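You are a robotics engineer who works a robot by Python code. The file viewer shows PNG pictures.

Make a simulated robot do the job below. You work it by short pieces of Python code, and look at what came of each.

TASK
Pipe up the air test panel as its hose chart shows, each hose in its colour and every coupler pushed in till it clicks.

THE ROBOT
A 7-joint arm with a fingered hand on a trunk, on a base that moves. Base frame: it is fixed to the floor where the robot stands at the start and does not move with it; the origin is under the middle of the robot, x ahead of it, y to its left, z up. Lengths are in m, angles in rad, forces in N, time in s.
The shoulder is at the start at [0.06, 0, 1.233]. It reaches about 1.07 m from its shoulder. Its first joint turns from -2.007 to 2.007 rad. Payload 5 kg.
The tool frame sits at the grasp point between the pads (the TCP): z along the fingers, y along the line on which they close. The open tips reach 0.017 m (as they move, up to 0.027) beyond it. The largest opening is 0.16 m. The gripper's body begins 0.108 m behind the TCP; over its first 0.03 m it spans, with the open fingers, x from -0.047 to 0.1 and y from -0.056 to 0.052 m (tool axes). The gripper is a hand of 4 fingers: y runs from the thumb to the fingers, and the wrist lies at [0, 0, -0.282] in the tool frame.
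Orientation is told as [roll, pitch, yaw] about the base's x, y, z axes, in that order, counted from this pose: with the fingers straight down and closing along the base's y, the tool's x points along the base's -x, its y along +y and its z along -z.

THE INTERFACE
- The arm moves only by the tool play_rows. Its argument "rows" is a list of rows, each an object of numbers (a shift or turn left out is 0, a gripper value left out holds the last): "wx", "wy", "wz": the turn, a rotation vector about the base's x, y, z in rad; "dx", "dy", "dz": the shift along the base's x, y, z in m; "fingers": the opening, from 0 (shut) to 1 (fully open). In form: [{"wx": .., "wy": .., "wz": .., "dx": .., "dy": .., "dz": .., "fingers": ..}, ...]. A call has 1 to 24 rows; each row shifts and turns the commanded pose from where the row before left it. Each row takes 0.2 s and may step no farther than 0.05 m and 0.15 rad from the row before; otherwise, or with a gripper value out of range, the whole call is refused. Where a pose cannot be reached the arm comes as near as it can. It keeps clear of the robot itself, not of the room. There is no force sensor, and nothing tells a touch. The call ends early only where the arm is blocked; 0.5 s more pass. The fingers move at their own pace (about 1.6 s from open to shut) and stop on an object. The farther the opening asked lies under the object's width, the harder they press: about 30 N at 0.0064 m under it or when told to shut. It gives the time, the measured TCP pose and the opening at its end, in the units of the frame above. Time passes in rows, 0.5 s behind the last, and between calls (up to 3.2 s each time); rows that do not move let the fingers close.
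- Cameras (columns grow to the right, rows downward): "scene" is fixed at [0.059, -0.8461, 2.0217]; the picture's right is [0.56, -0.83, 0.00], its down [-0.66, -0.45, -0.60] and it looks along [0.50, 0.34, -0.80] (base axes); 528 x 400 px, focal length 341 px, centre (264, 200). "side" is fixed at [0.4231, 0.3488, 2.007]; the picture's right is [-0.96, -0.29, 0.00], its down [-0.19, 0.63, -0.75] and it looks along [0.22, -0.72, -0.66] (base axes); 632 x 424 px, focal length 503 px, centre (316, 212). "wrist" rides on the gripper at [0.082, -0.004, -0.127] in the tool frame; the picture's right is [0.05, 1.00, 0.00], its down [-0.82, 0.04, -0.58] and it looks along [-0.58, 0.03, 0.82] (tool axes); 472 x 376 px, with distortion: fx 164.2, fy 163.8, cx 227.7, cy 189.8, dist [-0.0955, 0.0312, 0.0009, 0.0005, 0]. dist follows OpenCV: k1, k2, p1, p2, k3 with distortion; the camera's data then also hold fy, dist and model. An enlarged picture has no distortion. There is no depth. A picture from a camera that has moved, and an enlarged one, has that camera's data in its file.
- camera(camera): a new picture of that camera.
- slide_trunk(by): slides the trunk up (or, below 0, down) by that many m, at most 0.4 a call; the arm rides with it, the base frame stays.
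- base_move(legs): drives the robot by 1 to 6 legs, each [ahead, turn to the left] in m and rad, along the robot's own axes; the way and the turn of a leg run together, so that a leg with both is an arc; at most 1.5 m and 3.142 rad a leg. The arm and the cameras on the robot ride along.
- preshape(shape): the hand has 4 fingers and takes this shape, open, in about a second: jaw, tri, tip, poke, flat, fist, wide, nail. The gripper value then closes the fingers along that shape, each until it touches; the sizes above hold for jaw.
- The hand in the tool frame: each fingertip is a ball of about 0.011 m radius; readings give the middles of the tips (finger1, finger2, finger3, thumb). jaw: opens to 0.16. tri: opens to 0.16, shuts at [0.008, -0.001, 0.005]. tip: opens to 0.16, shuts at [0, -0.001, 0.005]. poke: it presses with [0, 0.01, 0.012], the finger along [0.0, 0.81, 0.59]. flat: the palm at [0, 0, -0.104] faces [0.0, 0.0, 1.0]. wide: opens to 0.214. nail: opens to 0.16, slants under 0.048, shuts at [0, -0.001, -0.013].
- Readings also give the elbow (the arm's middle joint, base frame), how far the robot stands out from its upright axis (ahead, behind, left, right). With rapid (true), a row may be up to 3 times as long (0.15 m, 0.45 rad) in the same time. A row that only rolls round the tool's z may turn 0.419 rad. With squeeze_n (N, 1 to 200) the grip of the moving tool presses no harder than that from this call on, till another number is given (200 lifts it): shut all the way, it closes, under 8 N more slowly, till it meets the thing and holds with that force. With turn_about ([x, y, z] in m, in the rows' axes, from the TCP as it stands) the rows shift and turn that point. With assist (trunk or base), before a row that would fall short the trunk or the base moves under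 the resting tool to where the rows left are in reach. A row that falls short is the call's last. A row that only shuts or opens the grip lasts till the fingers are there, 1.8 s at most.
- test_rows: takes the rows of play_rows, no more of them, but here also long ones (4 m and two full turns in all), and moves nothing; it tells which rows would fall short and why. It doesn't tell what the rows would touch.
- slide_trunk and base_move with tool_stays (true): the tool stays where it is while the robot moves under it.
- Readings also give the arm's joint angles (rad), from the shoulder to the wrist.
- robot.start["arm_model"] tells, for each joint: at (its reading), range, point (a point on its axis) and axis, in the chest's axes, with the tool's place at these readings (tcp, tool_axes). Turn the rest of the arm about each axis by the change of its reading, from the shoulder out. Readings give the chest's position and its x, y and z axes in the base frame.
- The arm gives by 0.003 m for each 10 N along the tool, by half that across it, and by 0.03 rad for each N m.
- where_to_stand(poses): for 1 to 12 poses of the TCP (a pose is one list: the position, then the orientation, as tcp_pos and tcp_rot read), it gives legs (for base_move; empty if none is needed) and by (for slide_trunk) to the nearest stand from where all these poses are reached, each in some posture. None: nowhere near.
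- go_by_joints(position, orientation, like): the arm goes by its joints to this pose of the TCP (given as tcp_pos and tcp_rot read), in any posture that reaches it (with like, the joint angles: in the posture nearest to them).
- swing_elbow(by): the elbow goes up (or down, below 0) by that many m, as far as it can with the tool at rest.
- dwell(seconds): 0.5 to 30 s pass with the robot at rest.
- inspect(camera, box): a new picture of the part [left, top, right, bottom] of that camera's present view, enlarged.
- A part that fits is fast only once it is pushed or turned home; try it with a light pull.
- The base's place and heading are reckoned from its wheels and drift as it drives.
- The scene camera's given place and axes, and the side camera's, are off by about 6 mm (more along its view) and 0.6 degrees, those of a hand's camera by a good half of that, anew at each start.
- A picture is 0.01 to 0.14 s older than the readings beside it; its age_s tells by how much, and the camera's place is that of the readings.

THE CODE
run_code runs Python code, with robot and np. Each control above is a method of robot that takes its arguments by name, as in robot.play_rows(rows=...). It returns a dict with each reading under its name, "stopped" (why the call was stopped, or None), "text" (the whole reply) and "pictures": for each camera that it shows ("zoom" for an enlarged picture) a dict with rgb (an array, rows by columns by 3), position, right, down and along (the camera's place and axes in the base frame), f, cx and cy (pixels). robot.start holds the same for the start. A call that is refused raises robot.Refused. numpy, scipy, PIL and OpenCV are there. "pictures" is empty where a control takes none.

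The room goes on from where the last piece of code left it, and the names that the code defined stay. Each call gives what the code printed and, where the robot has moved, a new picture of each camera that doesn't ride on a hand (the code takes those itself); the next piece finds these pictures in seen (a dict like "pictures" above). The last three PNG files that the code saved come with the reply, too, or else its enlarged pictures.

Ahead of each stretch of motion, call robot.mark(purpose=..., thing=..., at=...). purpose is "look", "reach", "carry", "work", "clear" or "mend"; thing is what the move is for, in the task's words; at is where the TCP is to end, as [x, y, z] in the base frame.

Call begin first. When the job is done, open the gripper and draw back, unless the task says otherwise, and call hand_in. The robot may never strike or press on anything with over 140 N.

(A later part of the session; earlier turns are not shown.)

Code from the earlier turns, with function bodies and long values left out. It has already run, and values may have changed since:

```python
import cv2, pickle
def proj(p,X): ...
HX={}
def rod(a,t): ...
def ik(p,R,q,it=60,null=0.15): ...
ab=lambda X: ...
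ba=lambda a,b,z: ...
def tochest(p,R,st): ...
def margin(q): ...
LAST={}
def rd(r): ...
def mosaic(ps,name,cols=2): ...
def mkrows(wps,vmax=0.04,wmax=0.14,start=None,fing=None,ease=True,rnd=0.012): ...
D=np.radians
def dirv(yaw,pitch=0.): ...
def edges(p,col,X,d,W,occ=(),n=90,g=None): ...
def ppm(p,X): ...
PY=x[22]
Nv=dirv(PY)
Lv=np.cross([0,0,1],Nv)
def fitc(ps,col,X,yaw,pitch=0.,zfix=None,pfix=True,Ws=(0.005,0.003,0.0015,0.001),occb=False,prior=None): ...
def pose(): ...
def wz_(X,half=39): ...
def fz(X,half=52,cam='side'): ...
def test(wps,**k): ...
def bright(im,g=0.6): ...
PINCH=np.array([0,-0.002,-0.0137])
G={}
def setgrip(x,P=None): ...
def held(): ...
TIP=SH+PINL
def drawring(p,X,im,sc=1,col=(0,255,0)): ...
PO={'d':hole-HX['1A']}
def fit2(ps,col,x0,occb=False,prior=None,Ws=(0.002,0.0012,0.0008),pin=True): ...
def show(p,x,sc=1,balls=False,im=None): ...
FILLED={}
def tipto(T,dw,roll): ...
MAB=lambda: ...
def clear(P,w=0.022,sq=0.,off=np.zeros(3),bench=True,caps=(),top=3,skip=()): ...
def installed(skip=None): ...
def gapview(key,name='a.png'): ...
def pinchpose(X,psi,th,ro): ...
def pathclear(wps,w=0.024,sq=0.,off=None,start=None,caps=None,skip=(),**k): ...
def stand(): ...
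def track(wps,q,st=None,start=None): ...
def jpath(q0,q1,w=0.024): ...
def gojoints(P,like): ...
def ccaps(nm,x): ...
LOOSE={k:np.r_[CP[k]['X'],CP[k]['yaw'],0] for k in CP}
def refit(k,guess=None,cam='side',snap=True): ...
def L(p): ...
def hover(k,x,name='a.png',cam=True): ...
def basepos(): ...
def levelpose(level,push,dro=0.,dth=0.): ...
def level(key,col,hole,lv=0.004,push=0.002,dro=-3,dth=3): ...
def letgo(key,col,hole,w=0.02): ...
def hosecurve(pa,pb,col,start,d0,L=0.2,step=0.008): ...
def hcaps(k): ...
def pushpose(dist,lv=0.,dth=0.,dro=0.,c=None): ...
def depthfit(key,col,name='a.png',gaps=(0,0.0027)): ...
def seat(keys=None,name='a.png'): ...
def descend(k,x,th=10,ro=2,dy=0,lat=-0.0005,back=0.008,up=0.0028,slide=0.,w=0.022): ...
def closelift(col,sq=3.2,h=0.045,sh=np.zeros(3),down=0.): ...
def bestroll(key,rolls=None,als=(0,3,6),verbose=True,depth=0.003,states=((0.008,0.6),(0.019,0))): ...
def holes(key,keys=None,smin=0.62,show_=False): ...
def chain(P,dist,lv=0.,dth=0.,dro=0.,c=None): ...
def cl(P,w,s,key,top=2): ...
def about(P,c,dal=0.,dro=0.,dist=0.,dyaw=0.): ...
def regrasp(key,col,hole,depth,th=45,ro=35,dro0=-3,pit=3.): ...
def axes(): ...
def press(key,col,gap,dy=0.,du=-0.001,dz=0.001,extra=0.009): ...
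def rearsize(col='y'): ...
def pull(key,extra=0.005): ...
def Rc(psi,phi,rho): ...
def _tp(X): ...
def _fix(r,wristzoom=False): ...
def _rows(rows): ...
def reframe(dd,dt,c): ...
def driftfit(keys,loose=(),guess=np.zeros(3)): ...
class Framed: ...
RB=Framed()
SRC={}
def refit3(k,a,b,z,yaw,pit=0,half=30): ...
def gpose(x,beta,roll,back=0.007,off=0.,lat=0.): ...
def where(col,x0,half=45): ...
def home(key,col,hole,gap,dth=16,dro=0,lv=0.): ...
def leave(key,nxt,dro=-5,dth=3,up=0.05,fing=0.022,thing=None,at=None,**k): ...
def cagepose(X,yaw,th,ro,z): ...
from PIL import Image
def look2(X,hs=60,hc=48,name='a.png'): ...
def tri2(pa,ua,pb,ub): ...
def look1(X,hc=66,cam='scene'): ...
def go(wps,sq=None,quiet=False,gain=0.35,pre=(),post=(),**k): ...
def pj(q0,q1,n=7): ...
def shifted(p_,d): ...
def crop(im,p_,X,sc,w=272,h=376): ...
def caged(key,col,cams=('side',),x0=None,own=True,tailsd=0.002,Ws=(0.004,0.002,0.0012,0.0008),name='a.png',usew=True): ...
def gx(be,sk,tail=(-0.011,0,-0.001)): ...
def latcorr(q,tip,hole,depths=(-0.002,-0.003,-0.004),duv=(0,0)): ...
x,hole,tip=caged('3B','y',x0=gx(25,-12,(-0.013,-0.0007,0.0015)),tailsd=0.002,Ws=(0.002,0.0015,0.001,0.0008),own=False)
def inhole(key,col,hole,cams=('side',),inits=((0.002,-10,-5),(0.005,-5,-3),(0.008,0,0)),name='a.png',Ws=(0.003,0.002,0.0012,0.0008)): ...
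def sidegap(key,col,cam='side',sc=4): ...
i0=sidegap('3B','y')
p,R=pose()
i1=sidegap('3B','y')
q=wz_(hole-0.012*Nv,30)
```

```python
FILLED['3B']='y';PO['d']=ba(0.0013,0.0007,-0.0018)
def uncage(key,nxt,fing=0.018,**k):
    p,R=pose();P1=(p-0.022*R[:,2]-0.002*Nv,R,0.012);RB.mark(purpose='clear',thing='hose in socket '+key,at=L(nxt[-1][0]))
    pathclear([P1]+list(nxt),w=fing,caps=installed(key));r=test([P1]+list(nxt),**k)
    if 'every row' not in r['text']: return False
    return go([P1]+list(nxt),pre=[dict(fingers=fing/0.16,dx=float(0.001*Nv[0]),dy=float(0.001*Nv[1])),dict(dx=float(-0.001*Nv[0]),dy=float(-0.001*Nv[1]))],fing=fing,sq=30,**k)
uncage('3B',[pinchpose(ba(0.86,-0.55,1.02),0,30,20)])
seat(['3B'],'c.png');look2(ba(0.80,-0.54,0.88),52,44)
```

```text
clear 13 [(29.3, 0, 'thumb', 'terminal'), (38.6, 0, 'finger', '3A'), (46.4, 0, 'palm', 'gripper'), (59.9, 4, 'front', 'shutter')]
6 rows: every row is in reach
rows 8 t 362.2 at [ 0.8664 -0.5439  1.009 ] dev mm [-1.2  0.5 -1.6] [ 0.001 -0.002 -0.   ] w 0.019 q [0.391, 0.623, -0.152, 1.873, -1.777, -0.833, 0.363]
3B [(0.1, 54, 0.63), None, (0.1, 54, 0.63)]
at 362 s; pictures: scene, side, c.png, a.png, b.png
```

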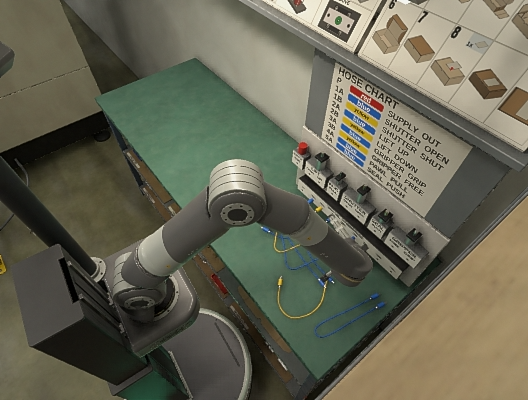

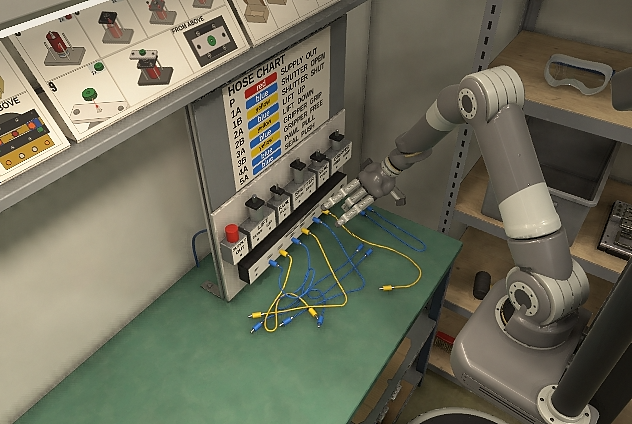

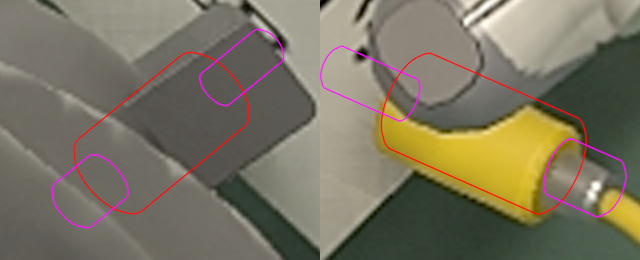

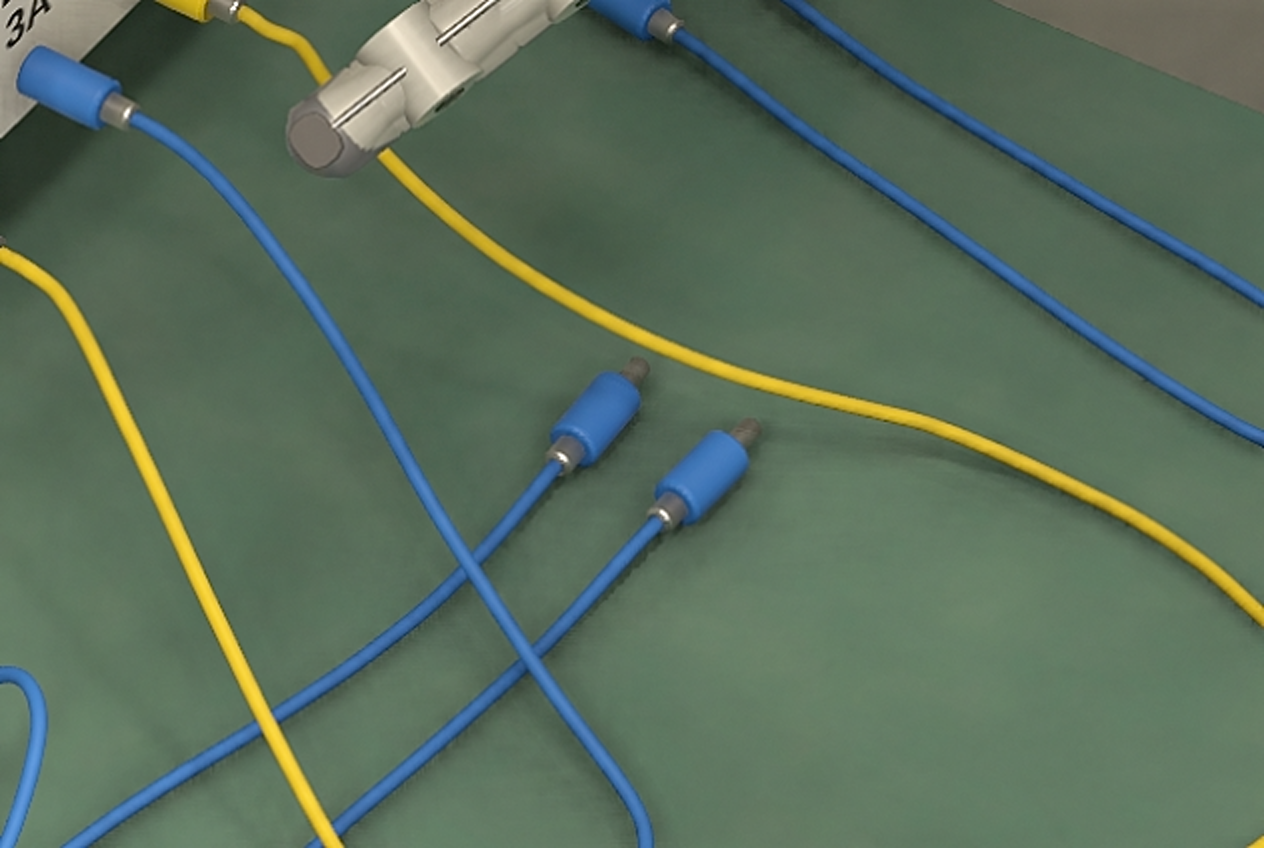

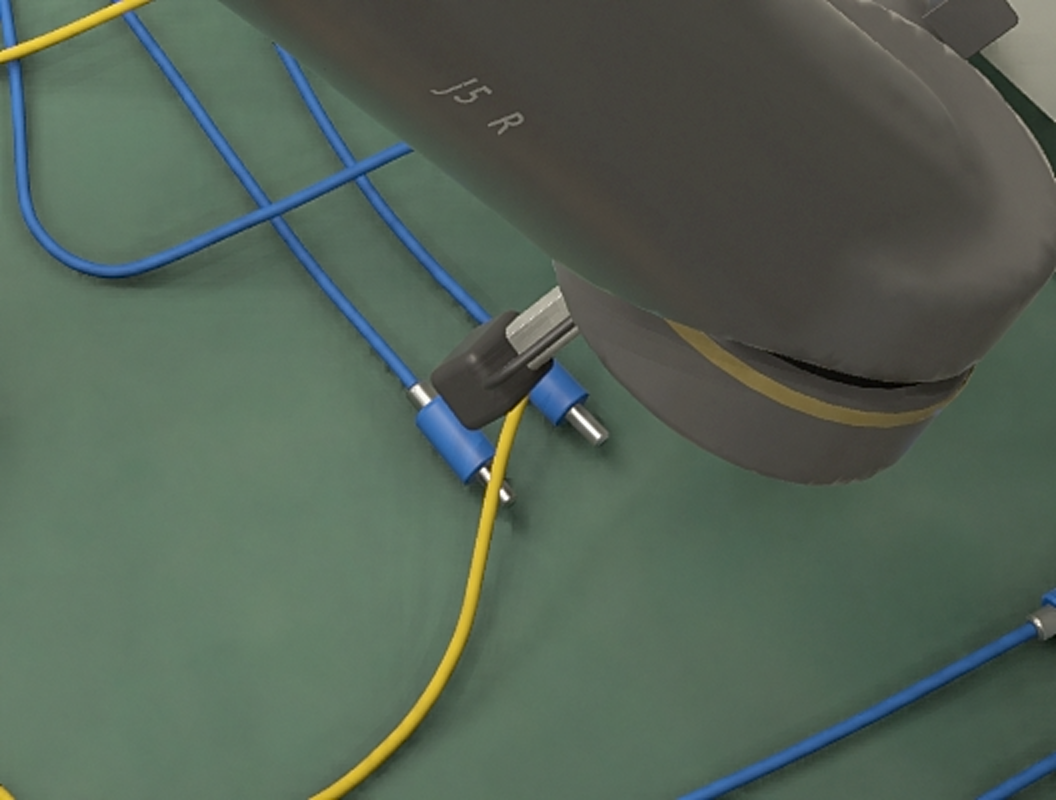

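```python
ims=[refit('B4a'),refit('B4b')]
pa=fz(ba(0.84,-0.47,0.9),75);pw=wz_(ba(0.84,-0.47,0.9),110);pw=shifted(pw,-PO['d'])
HC={}
for k in('2B','3A','3B'):
    HC[k]=hosecurve(pa,pw,FILLED[k],HX[k]-0.034*Nv,-Nv+[0,0,-0.2],L=0.2);print(k,np.round([ab(X) for X in HC[k][::4]],3).tolist())
o=[]
for p_ in(pa,pw):
    im=bright(p_['rgb'],.7).copy()
    for k in HC: cv2.polylines(im,[(proj(p_,HC[k])*16).astype(np.int32)],False,(255,0,0),1,cv2.LINE_AA,4)
    o.append(im[:376])
Image.fromarray(np.hstack(o)).save('a.png')
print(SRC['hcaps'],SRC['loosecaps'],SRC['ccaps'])
```

```text
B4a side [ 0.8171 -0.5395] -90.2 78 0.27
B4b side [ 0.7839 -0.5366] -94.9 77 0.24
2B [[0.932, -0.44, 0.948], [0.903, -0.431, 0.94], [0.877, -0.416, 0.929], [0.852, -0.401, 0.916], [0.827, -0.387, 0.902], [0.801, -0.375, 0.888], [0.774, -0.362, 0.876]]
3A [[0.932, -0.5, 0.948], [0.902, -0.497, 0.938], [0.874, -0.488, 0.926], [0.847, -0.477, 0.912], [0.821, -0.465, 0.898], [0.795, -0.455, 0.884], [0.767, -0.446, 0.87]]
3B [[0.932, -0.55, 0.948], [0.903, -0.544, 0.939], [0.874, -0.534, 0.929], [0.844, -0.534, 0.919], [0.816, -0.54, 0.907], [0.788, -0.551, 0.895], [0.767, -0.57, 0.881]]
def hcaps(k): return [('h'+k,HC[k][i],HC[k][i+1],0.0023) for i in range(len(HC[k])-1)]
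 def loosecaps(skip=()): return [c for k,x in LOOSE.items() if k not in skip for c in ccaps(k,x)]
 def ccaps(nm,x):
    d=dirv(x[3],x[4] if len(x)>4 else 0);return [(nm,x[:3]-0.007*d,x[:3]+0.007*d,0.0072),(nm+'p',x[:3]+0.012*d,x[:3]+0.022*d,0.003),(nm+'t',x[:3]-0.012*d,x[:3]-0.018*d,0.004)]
at 362 s; pictures: a.png
```

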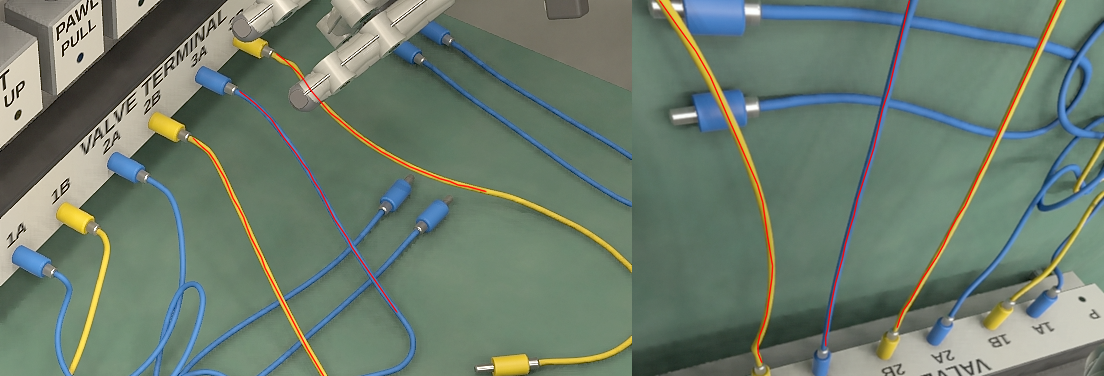

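```python
def cagepick(x,dyaw=0,th=15,ro=4,up=0.,back=0.033,lat=0.):
    d=dirv(x[3]);X=x[:3]-back*d+lat*np.cross([0,0,1],d);return pinchpose(np.r_[X[:2],0.8745+up],np.degrees(x[3]-PY)+dyaw,th,ro)
def cageopts(k,caps,dys=(-20,-10,0,10,20),ths=(8,16,24),w=0.016):
    x=LOOSE[k].copy();x[:3]+=PO['d']*[1,1,0];off=PO['d']
    for dy in dys:
        o=[]
        for th in ths:
            c=min(clear(cagepick(x,dy,th,4,up),w,0,off,caps=caps,bench=False,top=1)[0] for up in(0,0.01,0.02,0.035,0.05,0.07,0.09));o.append((th,float(c[0]),c[1],c[2]))
        print(dy,o)
caps=hcaps('2B')+hcaps('3A')+hcaps('3B')+installed()+ccaps('B4a',LOOSE['B4a'])
cageopts('B4b',caps,dys=(-10,0,5,10,15,20,30))
```

```text
-10 [(8, -12.2, 'rear', 'h3A'), (16, -12.1, 'rear', 'h3A'), (24, -8.9, 'rear', 'h3A')]
0 [(8, -10.7, 'front', 'h3B'), (16, -13.0, 'front', 'h3B'), (24, -7.7, 'front', 'h3B')]
5 [(8, -6.5, 'front', 'h3B'), (16, -3.8, 'front', 'h3B'), (24, -3.3, 'finger', 'h3A')]
10 [(8, 0.6, 'front', 'h3B'), (16, -0.6, 'finger', 'h3A'), (24, -4.3, 'finger', 'h3A')]
15 [(8, -0.1, 'front', 'h3A'), (16, -1.7, 'front', 'h3A'), (24, -5.5, 'front', 'h3A')]
20 [(8, -9.4, 'front', 'h3A'), (16, -11.0, 'front', 'h3A'), (24, -10.9, 'front', 'h3A')]
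30 [(8, -10.5, 'rear', 'h2B'), (16, -6.5, 'front', 'h3A'), (24, -6.7, 'finger', 'h3A')]
at 362 s; pictures: none, as the robot has not moved
```

```python
x=LOOSE['B4b'].copy();x[:3]+=PO['d']
Ph=cagepick(x,11,13,4,up=0.075);q0=np.array(LAST['joint angles'])
for seed in([0.35,0.7,0,1.7,-0.5,0.6,0],[0.35,0.7,0,1.7,0.5,0.6,-0.5]):
    q1,e=ik(*tochest(*Ph,stand()),seed);print(np.round(q1,2),round(e,4),round(margin(q1),2))
pj(q0,q1);jpath(q0,q1)
G['c']=np.array([-0.029,-0.003,0.006]);G['d']=np.array([-np.cos(D(20)),-0.08,np.sin(D(20))]);G['d']/=np.linalg.norm(G['d'])
w3=[cagepick(x,11,13,4),pinchpose(ba(0.785,-0.49,0.95),-75,15,4),pinchpose(ba(0.82,-0.45,1.10),-30,22,8),tipto(HX['PULL']-0.02*Nv,Nv,D(15))]
print(track(w3,q1,start=Ph))
```

```text
[ 0.15  0.61 -0.    1.99 -0.59  0.51 -0.06] 0.0 0.58
[-0.13  0.64 -0.34  1.99 -0.1   0.46 -0.45] 0.0 0.58
    [ 0.856 -0.546  1.018] tilt 36.0
    [ 0.902 -0.564  1.024] tilt 40.0
    [ 0.919 -0.585  1.023] tilt 41.0
    [ 0.908 -0.599  1.012] tilt 39.0
    [ 0.876 -0.593  0.993] tilt 33.0
    [ 0.832 -0.562  0.97 ] tilt 25.0
    [ 0.788 -0.503  0.949] tilt 14.0
dev 0.122 zmin 0.936 amax 0.929 (np.float64(-30.9), 'front', 'shutter')
(array([ 0.6226,  0.5449,  0.6262,  1.8729, -0.0916,  0.5941, -2.0045]), np.float64(0.0), np.float64(0.45), np.float64(0.15))
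at 362 s; pictures: none, as the robot has not moved
```

```python
Pm=pinchpose(ba(0.79,-0.53,0.995),-48,24,2)
for seed in([0.3,0.55,-0.1,2.0,-1.1,0.2,0.1],[0.3,0.55,0.1,2.0,-1.3,0.3,0.3]):
    q1,e=ik(*tochest(*Pm,stand()),seed,null=0.0);print(np.round(q1,2),round(e,4),round(margin(q1),2));pj(q0,q1);jpath(q0,q1)
    print(track([Ph],q1,start=Pm))
```

```text
[ 0.28  0.47  0.09  2.15 -1.09  0.31 -0.14] 0.0 0.42
    [ 0.856 -0.546  1.018] tilt 36.0
    [ 0.879 -0.548  1.022] tilt 37.0
    [ 0.888 -0.551  1.023] tilt 37.0
    [ 0.883 -0.553  1.02 ] tilt 36.0
    [ 0.864 -0.551  1.013] tilt 33.0
    [ 0.832 -0.544  1.004] tilt 29.0
    [ 0.79  -0.53   0.995] tilt 24.0
dev 0.065 zmin 0.983 amax 0.897 (np.float64(2.7), 'front', 'shutter')
(array([ 0.2748,  0.6179,  0.1424,  1.9884, -0.7667,  0.5487,  0.0655]), np.float64(0.0), np.float64(0.44), np.float64(0.05))
[ 0.4   0.48  0.23  2.15 -1.22  0.36 -0.07] 0.0 0.42
    [ 0.856 -0.546  1.018] tilt 36.0
    [ 0.878 -0.547  1.02 ] tilt 37.0
    [ 0.885 -0.55   1.02 ] tilt 37.0
    [ 0.88  -0.551  1.016] tilt 36.0
    [ 0.862 -0.549  1.01 ] tilt 33.0
    [ 0.831 -0.543  1.002] tilt 29.0
    [ 0.79  -0.53   0.995] tilt 24.0
dev 0.062 zmin 0.983 amax 0.894 (np.float64(4.6), 'front', 'shutter')
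(array([ 0.3673,  0.6288,  0.2525,  1.9884, -0.8923,  0.5888,  0.1441]), np.float64(0.0), np.float64(0.44), np.float64(0.05))
at 362 s; pictures: none, as the robot has not moved
```

```python
for (a_,b_,z_,yw,th) in((0.765,-0.53,0.99,-35,22),(0.755,-0.53,0.985,-40,20),(0.75,-0.54,0.99,-35,20)):
    Pm=pinchpose(ba(a_,b_,z_),yw,th,0)
    q1,e=ik(*tochest(*Pm,stand()),[0.35,0.55,0.1,2.0,-1.2,0.3,0.1],null=0.0);print(np.round(q1,2),round(e,4),round(margin(q1),2));jpath(q0,q1)
    print(track([Ph],q1,start=Pm))
```

```text
[ 0.52  0.46  0.29  2.21 -1.17  0.28 -0.35] 0.0 0.35
dev 0.061 zmin 0.977 amax 0.885 (np.float64(29.4), 'front', 'shutter')
(array([ 0.3353,  0.6243,  0.2142,  1.9884, -0.8496,  0.5741,  0.1183]), np.float64(0.0), np.float64(0.37), np.float64(0.06))
[ 0.53  0.46  0.31  2.21 -1.12  0.34 -0.35] 0.0 0.36
dev 0.067 zmin 0.972 amax 0.886 (np.float64(24.1), 'front', 'shutter')
(array([ 0.3402,  0.6249,  0.2201,  1.9884, -0.8562,  0.5763,  0.1224]), np.float64(0.0), np.float64(0.38), np.float64(0.07))
[ 0.64  0.46  0.37  2.22 -1.09  0.31 -0.5 ] 0.0 0.35
dev 0.068 zmin 0.977 amax 0.884 (np.float64(31.3), 'front', 'shutter')
(array([ 0.3373,  0.6246,  0.2166,  1.9884, -0.8523,  0.575 ,  0.12  ]), np.float64(0.0), np.float64(0.37), np.float64(0.08))
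at 362 s; pictures: none, as the robot has not moved
```

```python
Pm=pinchpose(ba(0.765,-0.53,0.99),-35,22,0)
q1,e=ik(*tochest(*Pm,stand()),[0.35,0.55,0.1,2.0,-1.2,0.3,0.1],null=0.0)
RB.mark(purpose='reach',thing='blue hose for PAWL PULL',at=L(cagepick(x,11,13,4)[0]))
gojoints(Pm,q1)
Ph=cagepick(x,11,13,4,up=0.055);r=test([Ph]);pathclear([Ph],w=0.016,caps=caps)
if 'every row' in r['text']:
    go([Ph+(0.025,)],fing=0.016,post=[{}])
    x,im=hover('B4b',x);q=wz_(x[:3]+0.02*Lv,70);mosaic([im,bright(q['rgb'],.6)],'a.png',2)
```

```text
t 364.6 at [ 0.77   -0.5315  0.9774] dev [-1.3 -0.6  0.4] q [0.497, 0.449, 0.264, 2.22, -1.157, 0.267, -0.354] elbow [ 0.47 -0.43  1.56]
8 rows: every row is in reach
clear 22 [(3.9, 18, 'front', 'h3A'), (5.1, 16, 'rear', 'h2B')]
rows 9 t 366.8 at [ 0.7908 -0.506   0.9165] dev mm [-1.3 -0.5  0.6] [0.002 0.    0.002] w 0.0153 q [0.318, 0.663, 0.195, 1.988, -0.876, 0.534, 0.168]
hover fit [ 0.7824 -0.5373  0.8694] -94.0 62 0.35 shift [-2.8 -1.4  0.6]
at 367 s; pictures: scene, side, a.png
```

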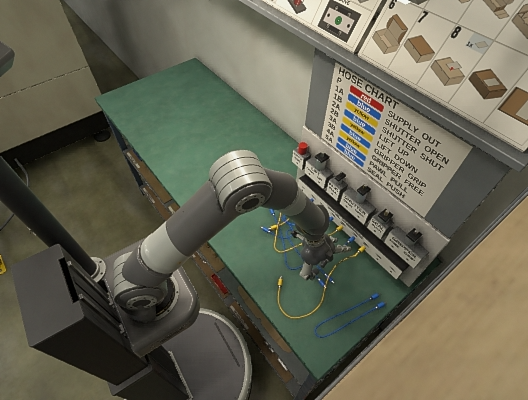

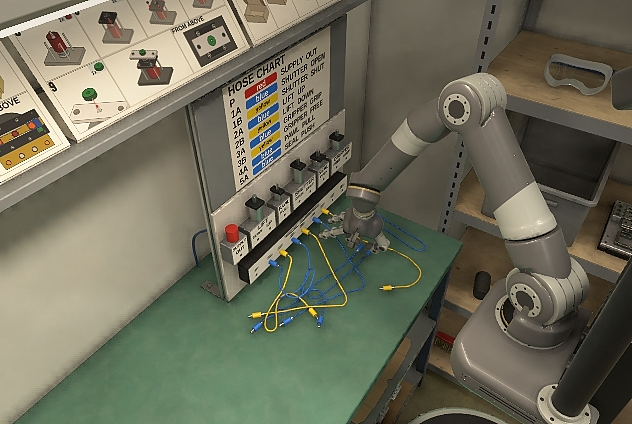

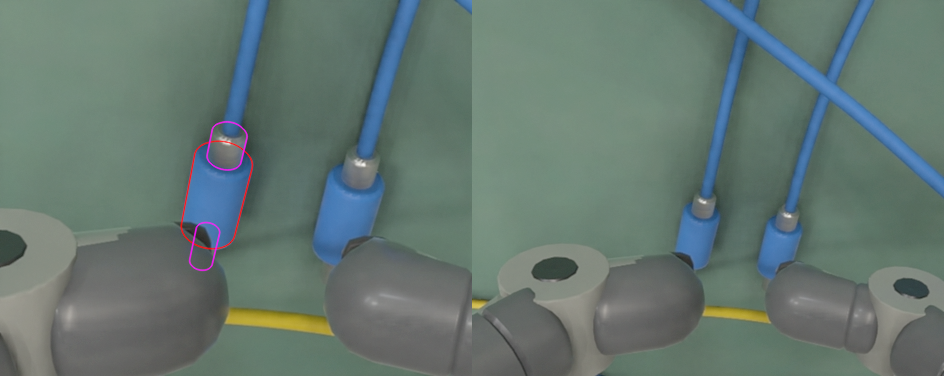

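```python
def cagedown(x,dy,th=13,ro=4,back=0.033,lat=0.,dz=0.,w=0.016):
    go([cagepick(x,dy,th,ro,0.014,back,lat)+(0.018,),cagepick(x,dy,th,ro,dz,back,lat)+(0.006,)],gain=0,post=[{}],fing=w)
    p,R=pose();q=wz_(p+R@PINCH,55);print(LAST['fingertips'][1::2])
    Image.fromarray(cv2.resize(bright(show(q,x),.6),None,fx=2,fy=2,interpolation=cv2.INTER_CUBIC)).save('a.png')
cagedown(x,10.5)
```

```text
rows 8 t 368.4 at [ 0.7879 -0.5071  0.8613] dev mm [ 0.   1.1 -0.1] [ 0.002  0.001 -0.004] w 0.0153 q [0.243, 0.777, 0.103, 1.972, -0.92, 0.412, 0.298]
[[0.0, 0.0183, -0.0123], [-0.0001, -0.0207, -0.0129]]
at 368 s; pictures: scene, side, a.png
```

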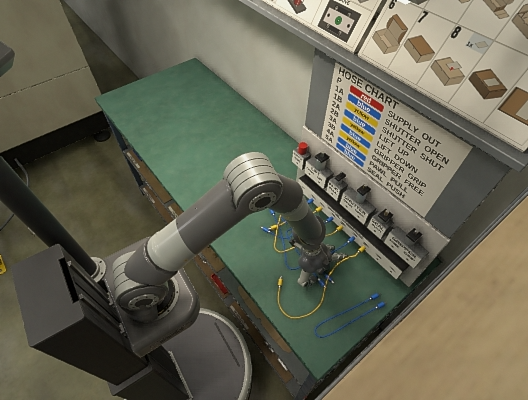

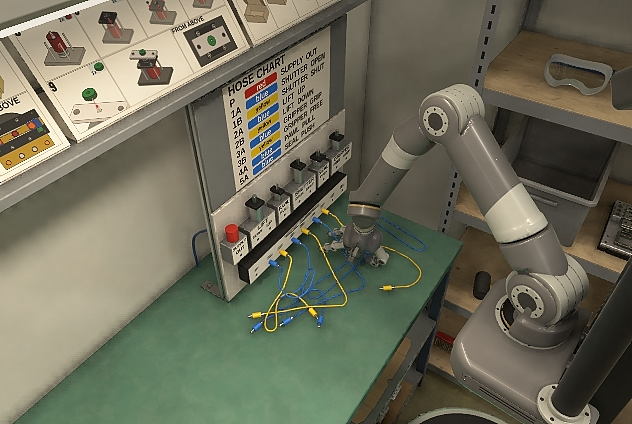

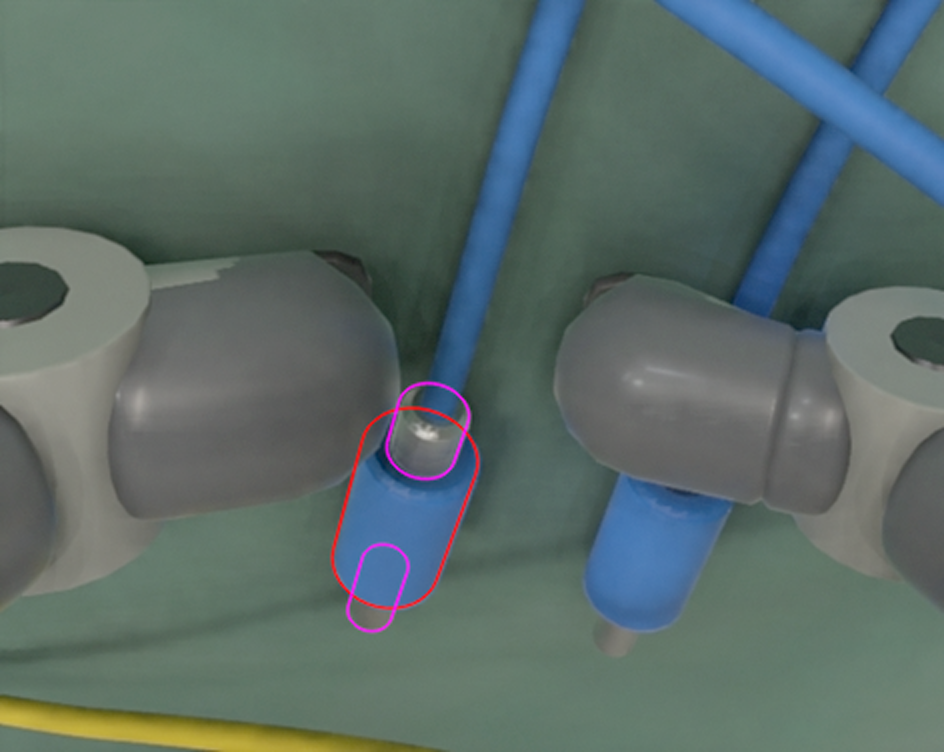

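```python
def cageclose(wps,thing,at,**k):
    rd(RB.play_rows(rows=[dict(fingers=0.0)],squeeze_n=8));RB.mark(purpose='carry',thing=thing,at=L(at))
    go(wps,sq=22,gain=0.2,**k);p,R=pose();q=wz_(p+R@(PINCH+[-0.012,0,0.008]),45)
    Image.fromarray(cv2.resize(bright(q['rgb'],.6),None,fx=2,fy=2,interpolation=cv2.INTER_CUBIC)).save('a.png');print(LAST['fingertips'])
p,R=pose()
cageclose([(p+ba(0,0.004,0.010),R,0.007),(p+ba(0,0.012,0.025),R,0.01),(p+ba(-0.003,0.012,0.07),R,0.015)],'blue hose to socket PAWL PULL',HX['PULL']-0.05*Nv)
```

```text
rows 8 t 371.9 at [ 0.7854 -0.4949  0.9312] dev mm [ 2.5  1.  -0.6] [ 0.003  0.001 -0.004] w 0.0001 q [0.314, 0.623, 0.215, 2.016, -0.869, 0.557, 0.168]
[[0.0303, 0.0938, 0.0043], [-0.0003, 0.0083, -0.011], [-0.0301, 0.0934, 0.0053], [0.0, -0.0121, -0.0125]]
at 372 s; pictures: scene, side, a.png
```

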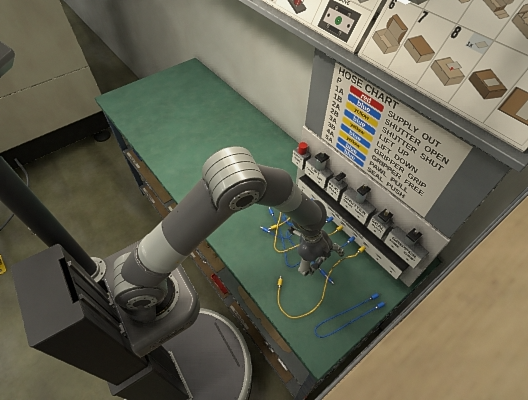

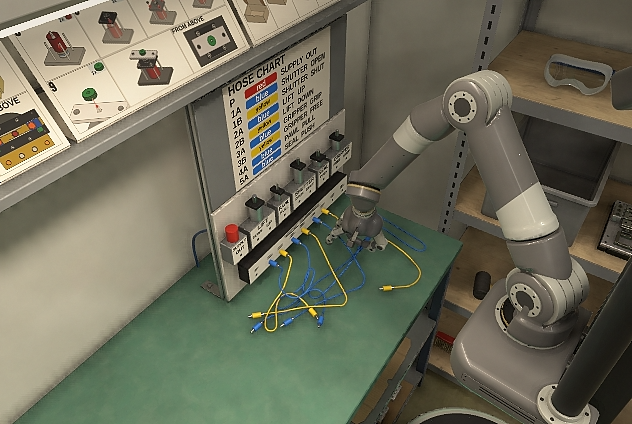

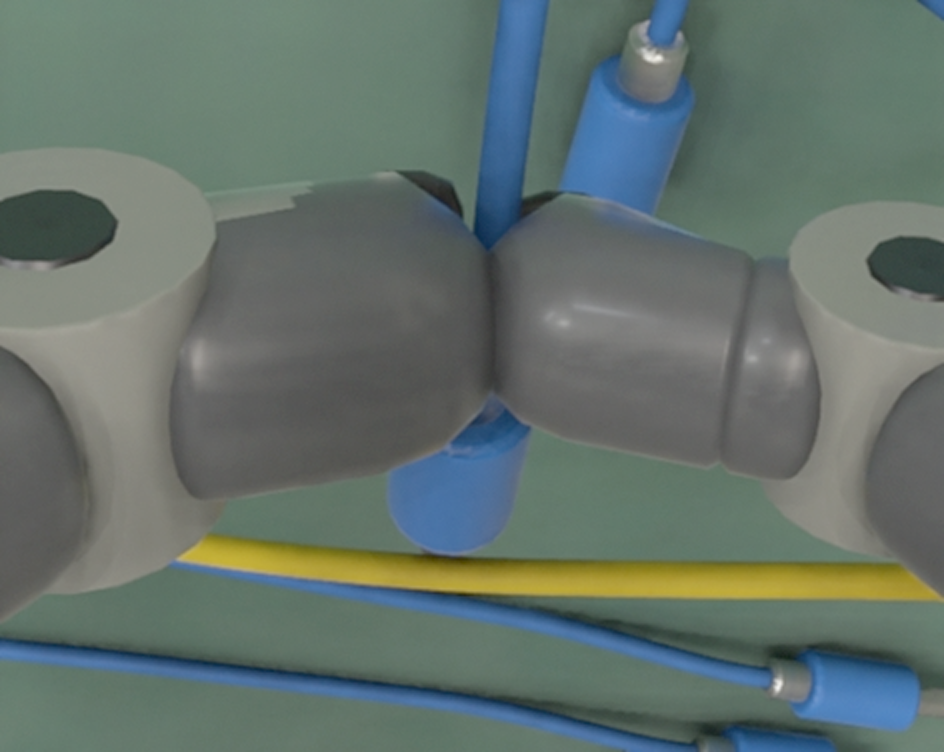

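```python
look2(ba(0.79,-0.54,0.92),40,34)
```

```text
at 372 s; pictures: a.png, b.png
```

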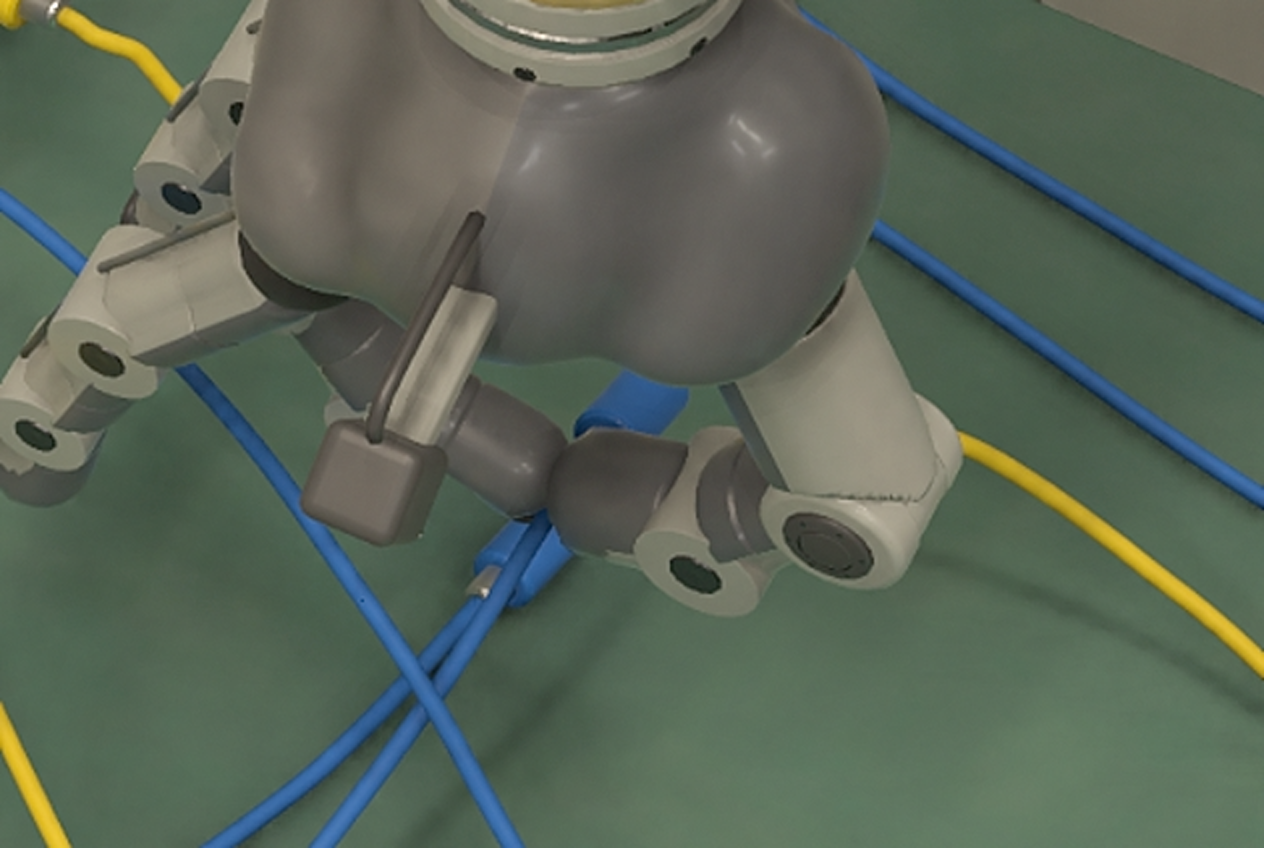

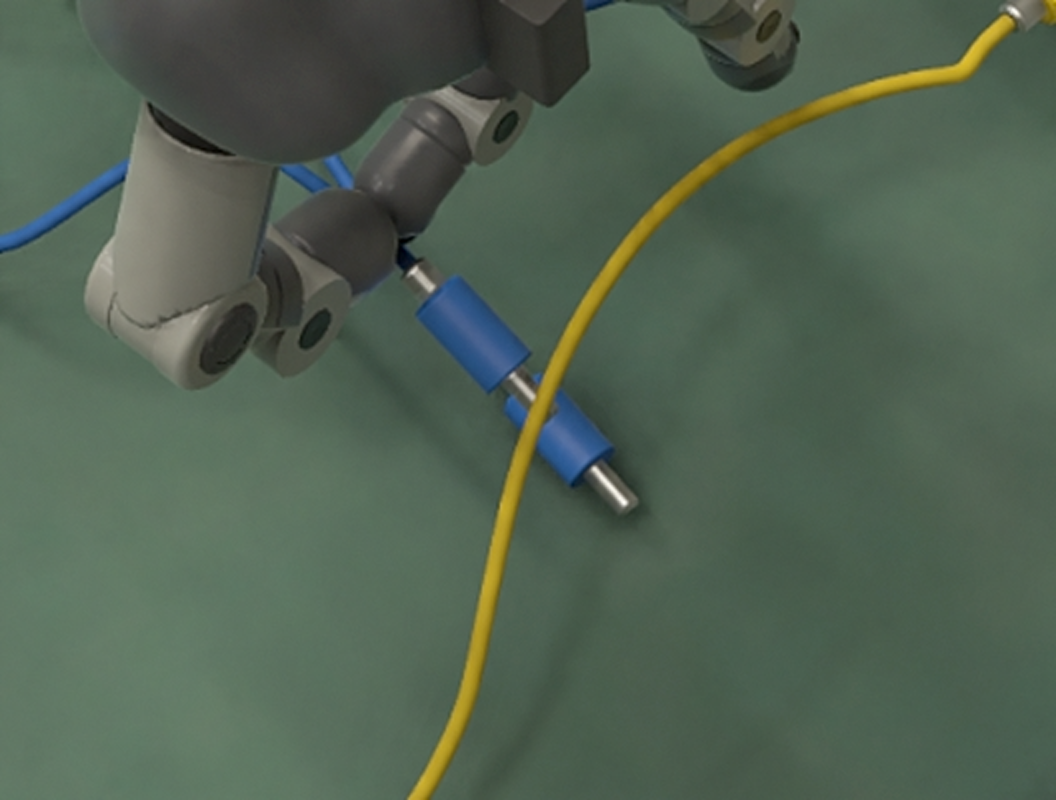

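```python
G['c']=np.array([-0.031,-0.003,0.007]);G['d']=np.array([-np.cos(D(23)),-0.08,np.sin(D(23))]);G['d']/=np.linalg.norm(G['d'])
def safe(wps,w=0.001,sq=1,lim=8,caps=None,start=None,skip=(),**k):
    _,ps=mkrows([x_[:2] for x_ in wps],start=start or pose(),vmax=0.008,wmax=0.04,ease=False);best={}
    for i,P in enumerate(ps):
        for d,a,b in clear(P,w,sq,PO['d'],caps=installed() if caps is None else caps,skip=skip):
            if (a,b) not in best or d<best[(a,b)][0]: best[(a,b)]=(float(d),i)
    o=sorted([(v[0],v[1])+k_ for k_,v in best.items()]);print('clear',len(ps),o[:4])
    t=track(wps,np.array(LAST['joint angles']),start=start or pose());print('track',np.round(t[0],2),t[1:])
    r=test(wps,**k);return o[0][0]>=lim and 'every row' in r['text'] and t[1]<0.002
w3=[pinchpose(ba(0.783,-0.485,0.975),-80,0,4)+(0.015,),pinchpose(ba(0.795,-0.46,1.09),-50,12,6),pinchpose(ba(0.85,-0.39,1.10),-10,22,12),tipto(HX['PULL']+PO['d']-0.024*Nv,Nv,D(14))+(0.016,)]
if safe(w3,vmax=0.03):
    go(w3,vmax=0.03,post=[{}])
    x,hole,tip=caged('PULL','b',cams=('side','scene'),tailsd=0.003)
    r=RB.camera(camera='wrist');Image.fromarray(cv2.resize(bright(r['pictures']['wrist']['rgb'],.7),None,fx=2,fy=2,interpolation=cv2.INTER_CUBIC)).save('c.png')
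```

```text
clear 45 [(37.6, 2, 'front', '3A'), (45.3, 2, 'rear', '2B'), (48.4, 44, 'front', 'lift'), (49.5, 0, 'front', '3B')]
track [ 0.9   0.68  1.    1.94 -0.65  0.54 -1.52] (np.float64(0.0), np.float64(0.51), np.float64(0.19))
16 rows: every row is in reach
rows 17 t 375.7 at [ 0.8887 -0.3573  1.0602] dev mm [ 1.5 -0.  -0.3] [ 0.    -0.004  0.004] w 0.0001 q [0.915, 0.693, 1.023, 1.946, -0.688, 0.538, -1.499]
holes [('SUP', 0.94), ('DOWN', 0.42), ('UP', 0.22), ('OPEN', 0.31), ('SHUT', 0.04), ('PUSH', 0.98), ('P', 1.0), ('PULL', 0.56)] err 0.67 off [-0.  -0.7 -1. ]
in hand [-38.7  -5.3   8.1] tail [-19.4  -2.5   3.5] beta 13.3 skew -7.9 | yaw -5.6 pitch 8.5 tip from hole [-14.9  -3.    4.2] 55 0.83
at 376 s; pictures: scene, side, a.png, c.png
```

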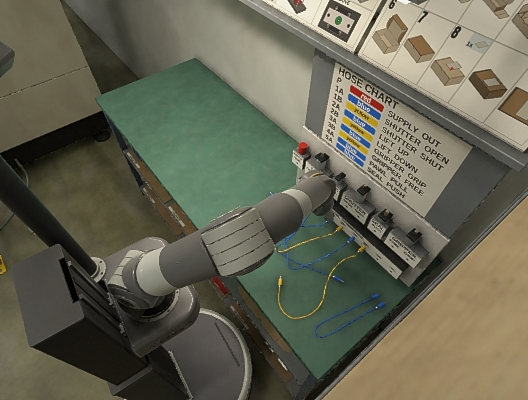

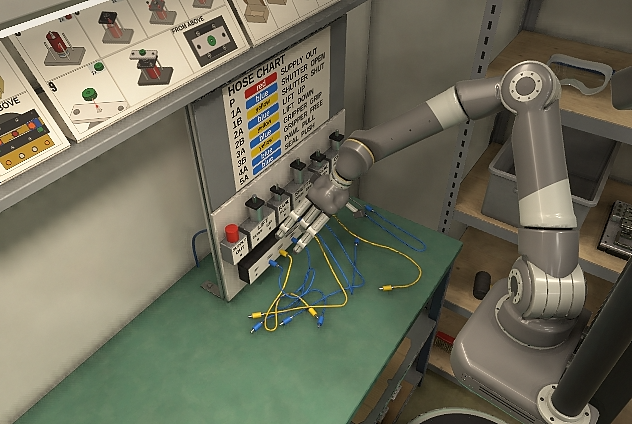

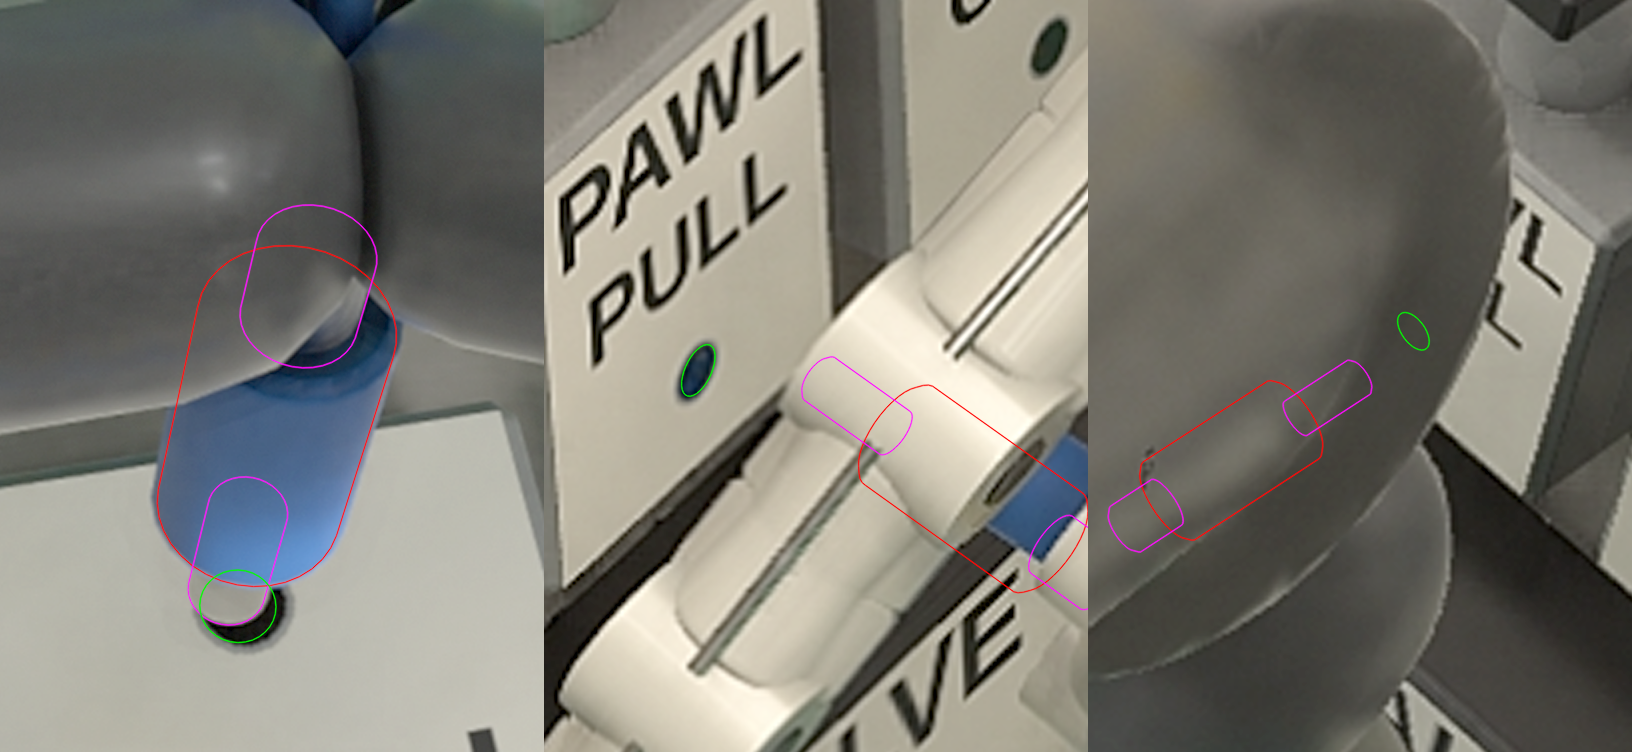

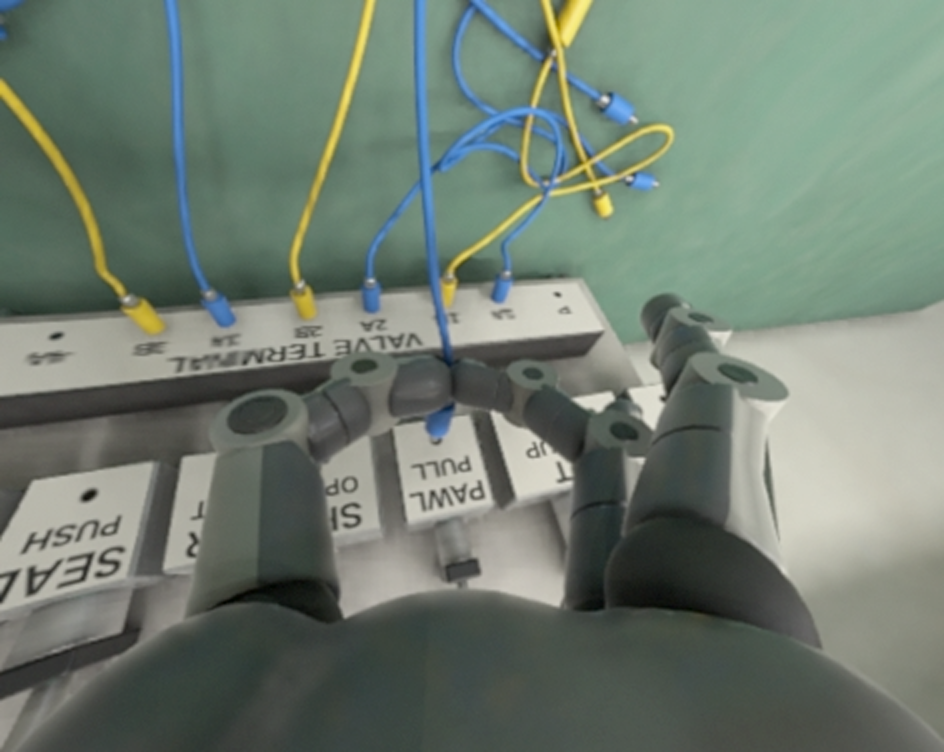

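```python
def scanfit(ps,col,x0,ds=(-0.008,-0.005,-0.002,0.001,0.004),Ws=(0.0018,0.0012,0.0008)):
    q=ps[0];ray=x0[:3]-np.array(q['position']);ray/=np.linalg.norm(ray);res=[];p,R=pose()
    for dd in ds:
        X=x0[:3]+dd*ray
        try: x,n,e=fitc(ps,col,X,x0[3],x0[4],occb=True,pfix=False,Ws=Ws);x,info=fit2(ps,col,x,True,Ws=(0.001,0.0008),pin=False)
        except ValueError: continue
        d=dirv(x[3],x[4]);ns=[len(edges(s,col,x[:3],d,max(2,0.0006*ppm(s,x[:3])))[0]) for s in ps]
        print(round(dd*1000),'tail',np.round(1000*R.T@(x[:3]-0.02*d-p),1),'yaw',round(np.degrees(x[3]-PY),1),'pitch',round(np.degrees(x[4]),1),n,round(e,2),ns);res.append((sum(ns[1:])*2+ns[0]-10*e,x))
    return max(res,key=lambda t:t[0])[1]
def report(key,x,hole,q,ps,name='a.png'):
    p,R=pose();d=dirv(x[3],x[4]);tip=x[:3]+TIP*d;dt=R.T@d;cc=R.T@(x[:3]-p)
    print('tail',np.round(1000*(cc-0.02*dt),1),'beta',round(np.degrees(np.arctan2(dt[2],-dt[0])),1),'skew',round(np.degrees(np.arcsin(dt[1])),1),'| yaw',round(np.degrees(x[3]-PY),1),'pitch',round(np.degrees(x[4]),1),'tip from hole',np.round(1000*ab(tip-hole),1))
    ims=[crop(drawring(q,hole,bright(show(q,x,2),.6),2),q,x[:3],2)]+[crop(drawring(s,hole,bright(show(s,x,4),.7),4),s,x[:3],4) for s in ps]
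    mosaic(ims,name,3);return tip
hole=holes('PULL','self',smin=0.5);q=wz_(x[:3]+0.005*Nv,30);s=shifted(fz(x[:3],52),PO['d'])
x=scanfit([q,s],'b',x);tip=report('PULL',x,hole,q,[s])
```

```text
holes [('SUP', 0.95), ('DOWN', 0.42), ('UP', 0.23), ('OPEN', 0.31), ('SHUT', 0.17), ('PUSH', 0.99), ('P', 1.0), ('PULL', 0.56)] err 3.87 off [-0.1 -0.  -0.9]
-8 tail [-14.2  -2.9  -3.2] yaw -3.7 pitch 6.2 64 0.37 [48, 15]
-5 tail [-14.2  -3.1  -3.5] yaw -3.1 pitch 5.8 68 0.31 [48, 15]
-2 tail [-15.2  -3.4  -3.8] yaw -1.9 pitch 3.9 67 0.43 [51, 14]
1 tail [-20.1  -2.4   3.2] yaw -5.4 pitch 6.9 56 0.83 [53, 3]
4 tail [-14.4  -2.9  -3.3] yaw -3.4 pitch 5.8 56 0.32 [48, 16]
tail [-14.4  -2.9  -3.3] beta 16.6 skew -6.6 | yaw -3.4 pitch 5.8 tip from hole [-21.6  -4.    6.1]
at 376 s; pictures: a.png
```

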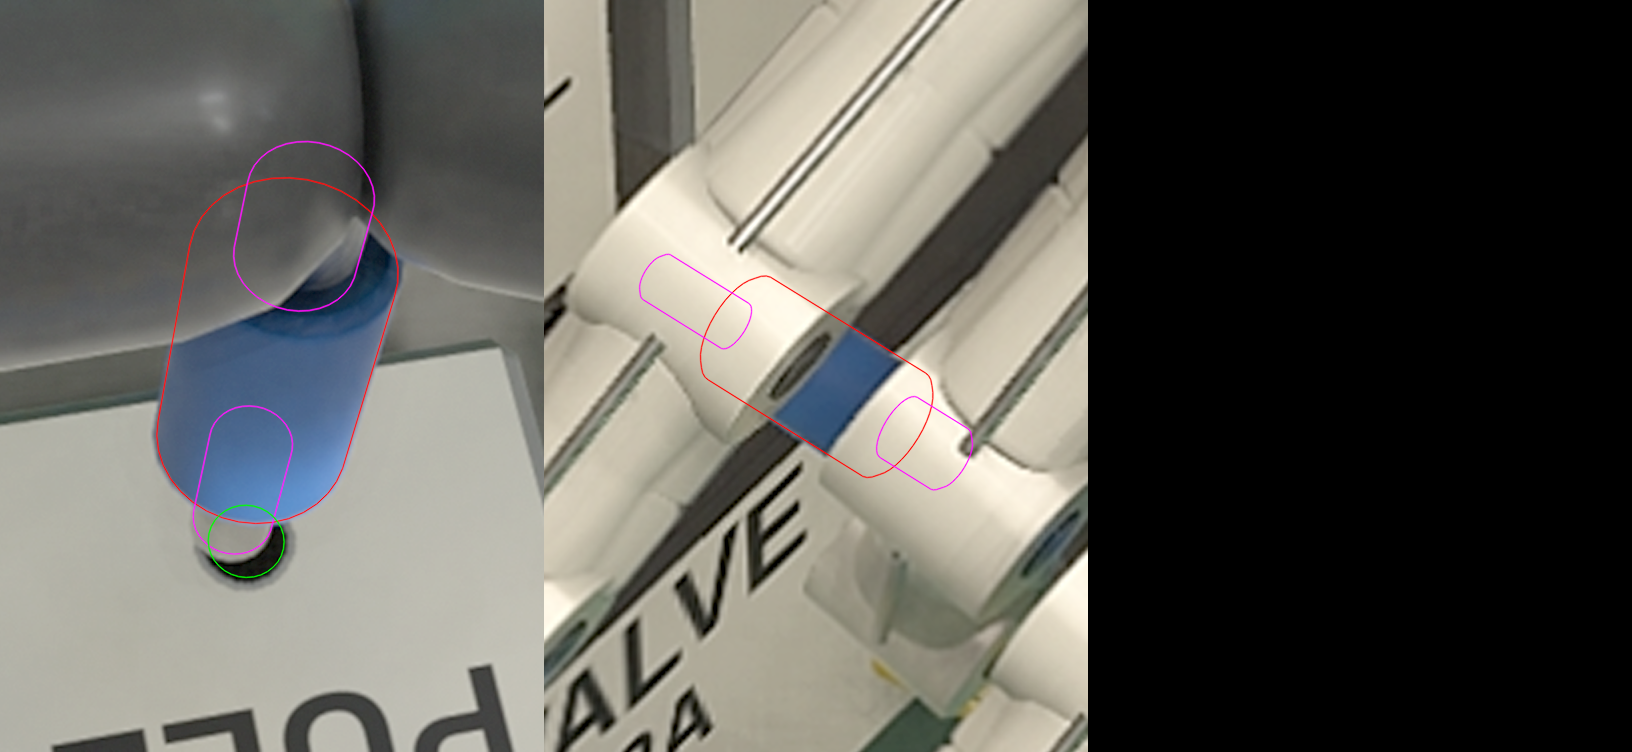

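```python
def repitch(x,dbeta,dskew=0.):
    R=pose()[1];d=dirv(x[3],x[4]);f=x[:3]+0.012*d;d2=rod(R[:,1],D(dbeta))@d;d2=d2+D(dskew)*R[:,1];d2/=np.linalg.norm(d2)
    return np.r_[f-0.012*d2,np.arctan2(d2[1],d2[0]),np.arcsin(d2[2])]
x2=repitch(x,-3.5);tip=report('PULL',x2,hole,q,[s],'b.png')
setgrip(x2);P=tipto(hole-0.005*Nv,dirv(PY,D(1)),D(14));print(cl(P,0.001,1,'PULL',3),cl((P[0]+0.02*Nv,P[1]),0.001,1,'PULL',3))
go([P+(0.006,)],gain=0,wmax=0.07,post=[{}])
x=held();hole=holes('PULL','self',smin=0.5);q=wz_(x[:3]+0.005*Nv,30);s=shifted(fz(x[:3],52),PO['d'])
x=scanfit([q,s],'b',x,ds=(-0.002,0,0.002));tip=report('PULL',x,hole,q,[s])
```

```text
tail [-13.9  -2.9  -1.4] beta 13.1 skew -6.6 | yaw -4.4 pitch 9.1 tip from hole [-21.8  -4.2   6.8]
[(34.3, 'front', 'lift'), (37.9, 'front', 'cl'), (45.4, 'palm', 'cs')] [(14.3, 'front', 'lift'), (17.9, 'front', 'cl'), (26.5, 'thumb', 'shutter')]
rows 5 t 377.2 at [ 0.9038 -0.3575  1.0614] dev mm [ 1.8 -0.1 -0.7] [0.002 0.002 0.001] w 0.0001 q [0.81, 0.777, 0.995, 1.738, -0.73, 0.862, -1.674]
holes [('SUP', 0.19), ('DOWN', 0.22), ('UP', 0.3), ('OPEN', 0.18), ('SHUT', 0.98), ('PUSH', 0.97), ('P', 1.0), ('PULL', 0.7)] err 0.43 off [ 0.6  0.9 -0.9]
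-2 tail [-14.5  -3.3  -5.1] yaw 2.6 pitch -6.4 68 0.44 [48, 20]
0 tail [-13.3  -2.8  -3.3] yaw 0.5 pitch -1.8 69 0.48 [44, 19]
2 tail [-13.5  -3.   -3.2] yaw 0.9 pitch -1.9 65 0.37 [46, 21]
tail [-13.5  -3.   -3.2] beta 16.2 skew -6.4 | yaw 0.9 pitch -1.9 tip from hole [-6.5 -0.8 -0.8]
at 377 s; pictures: scene, side, b.png, a.png
```

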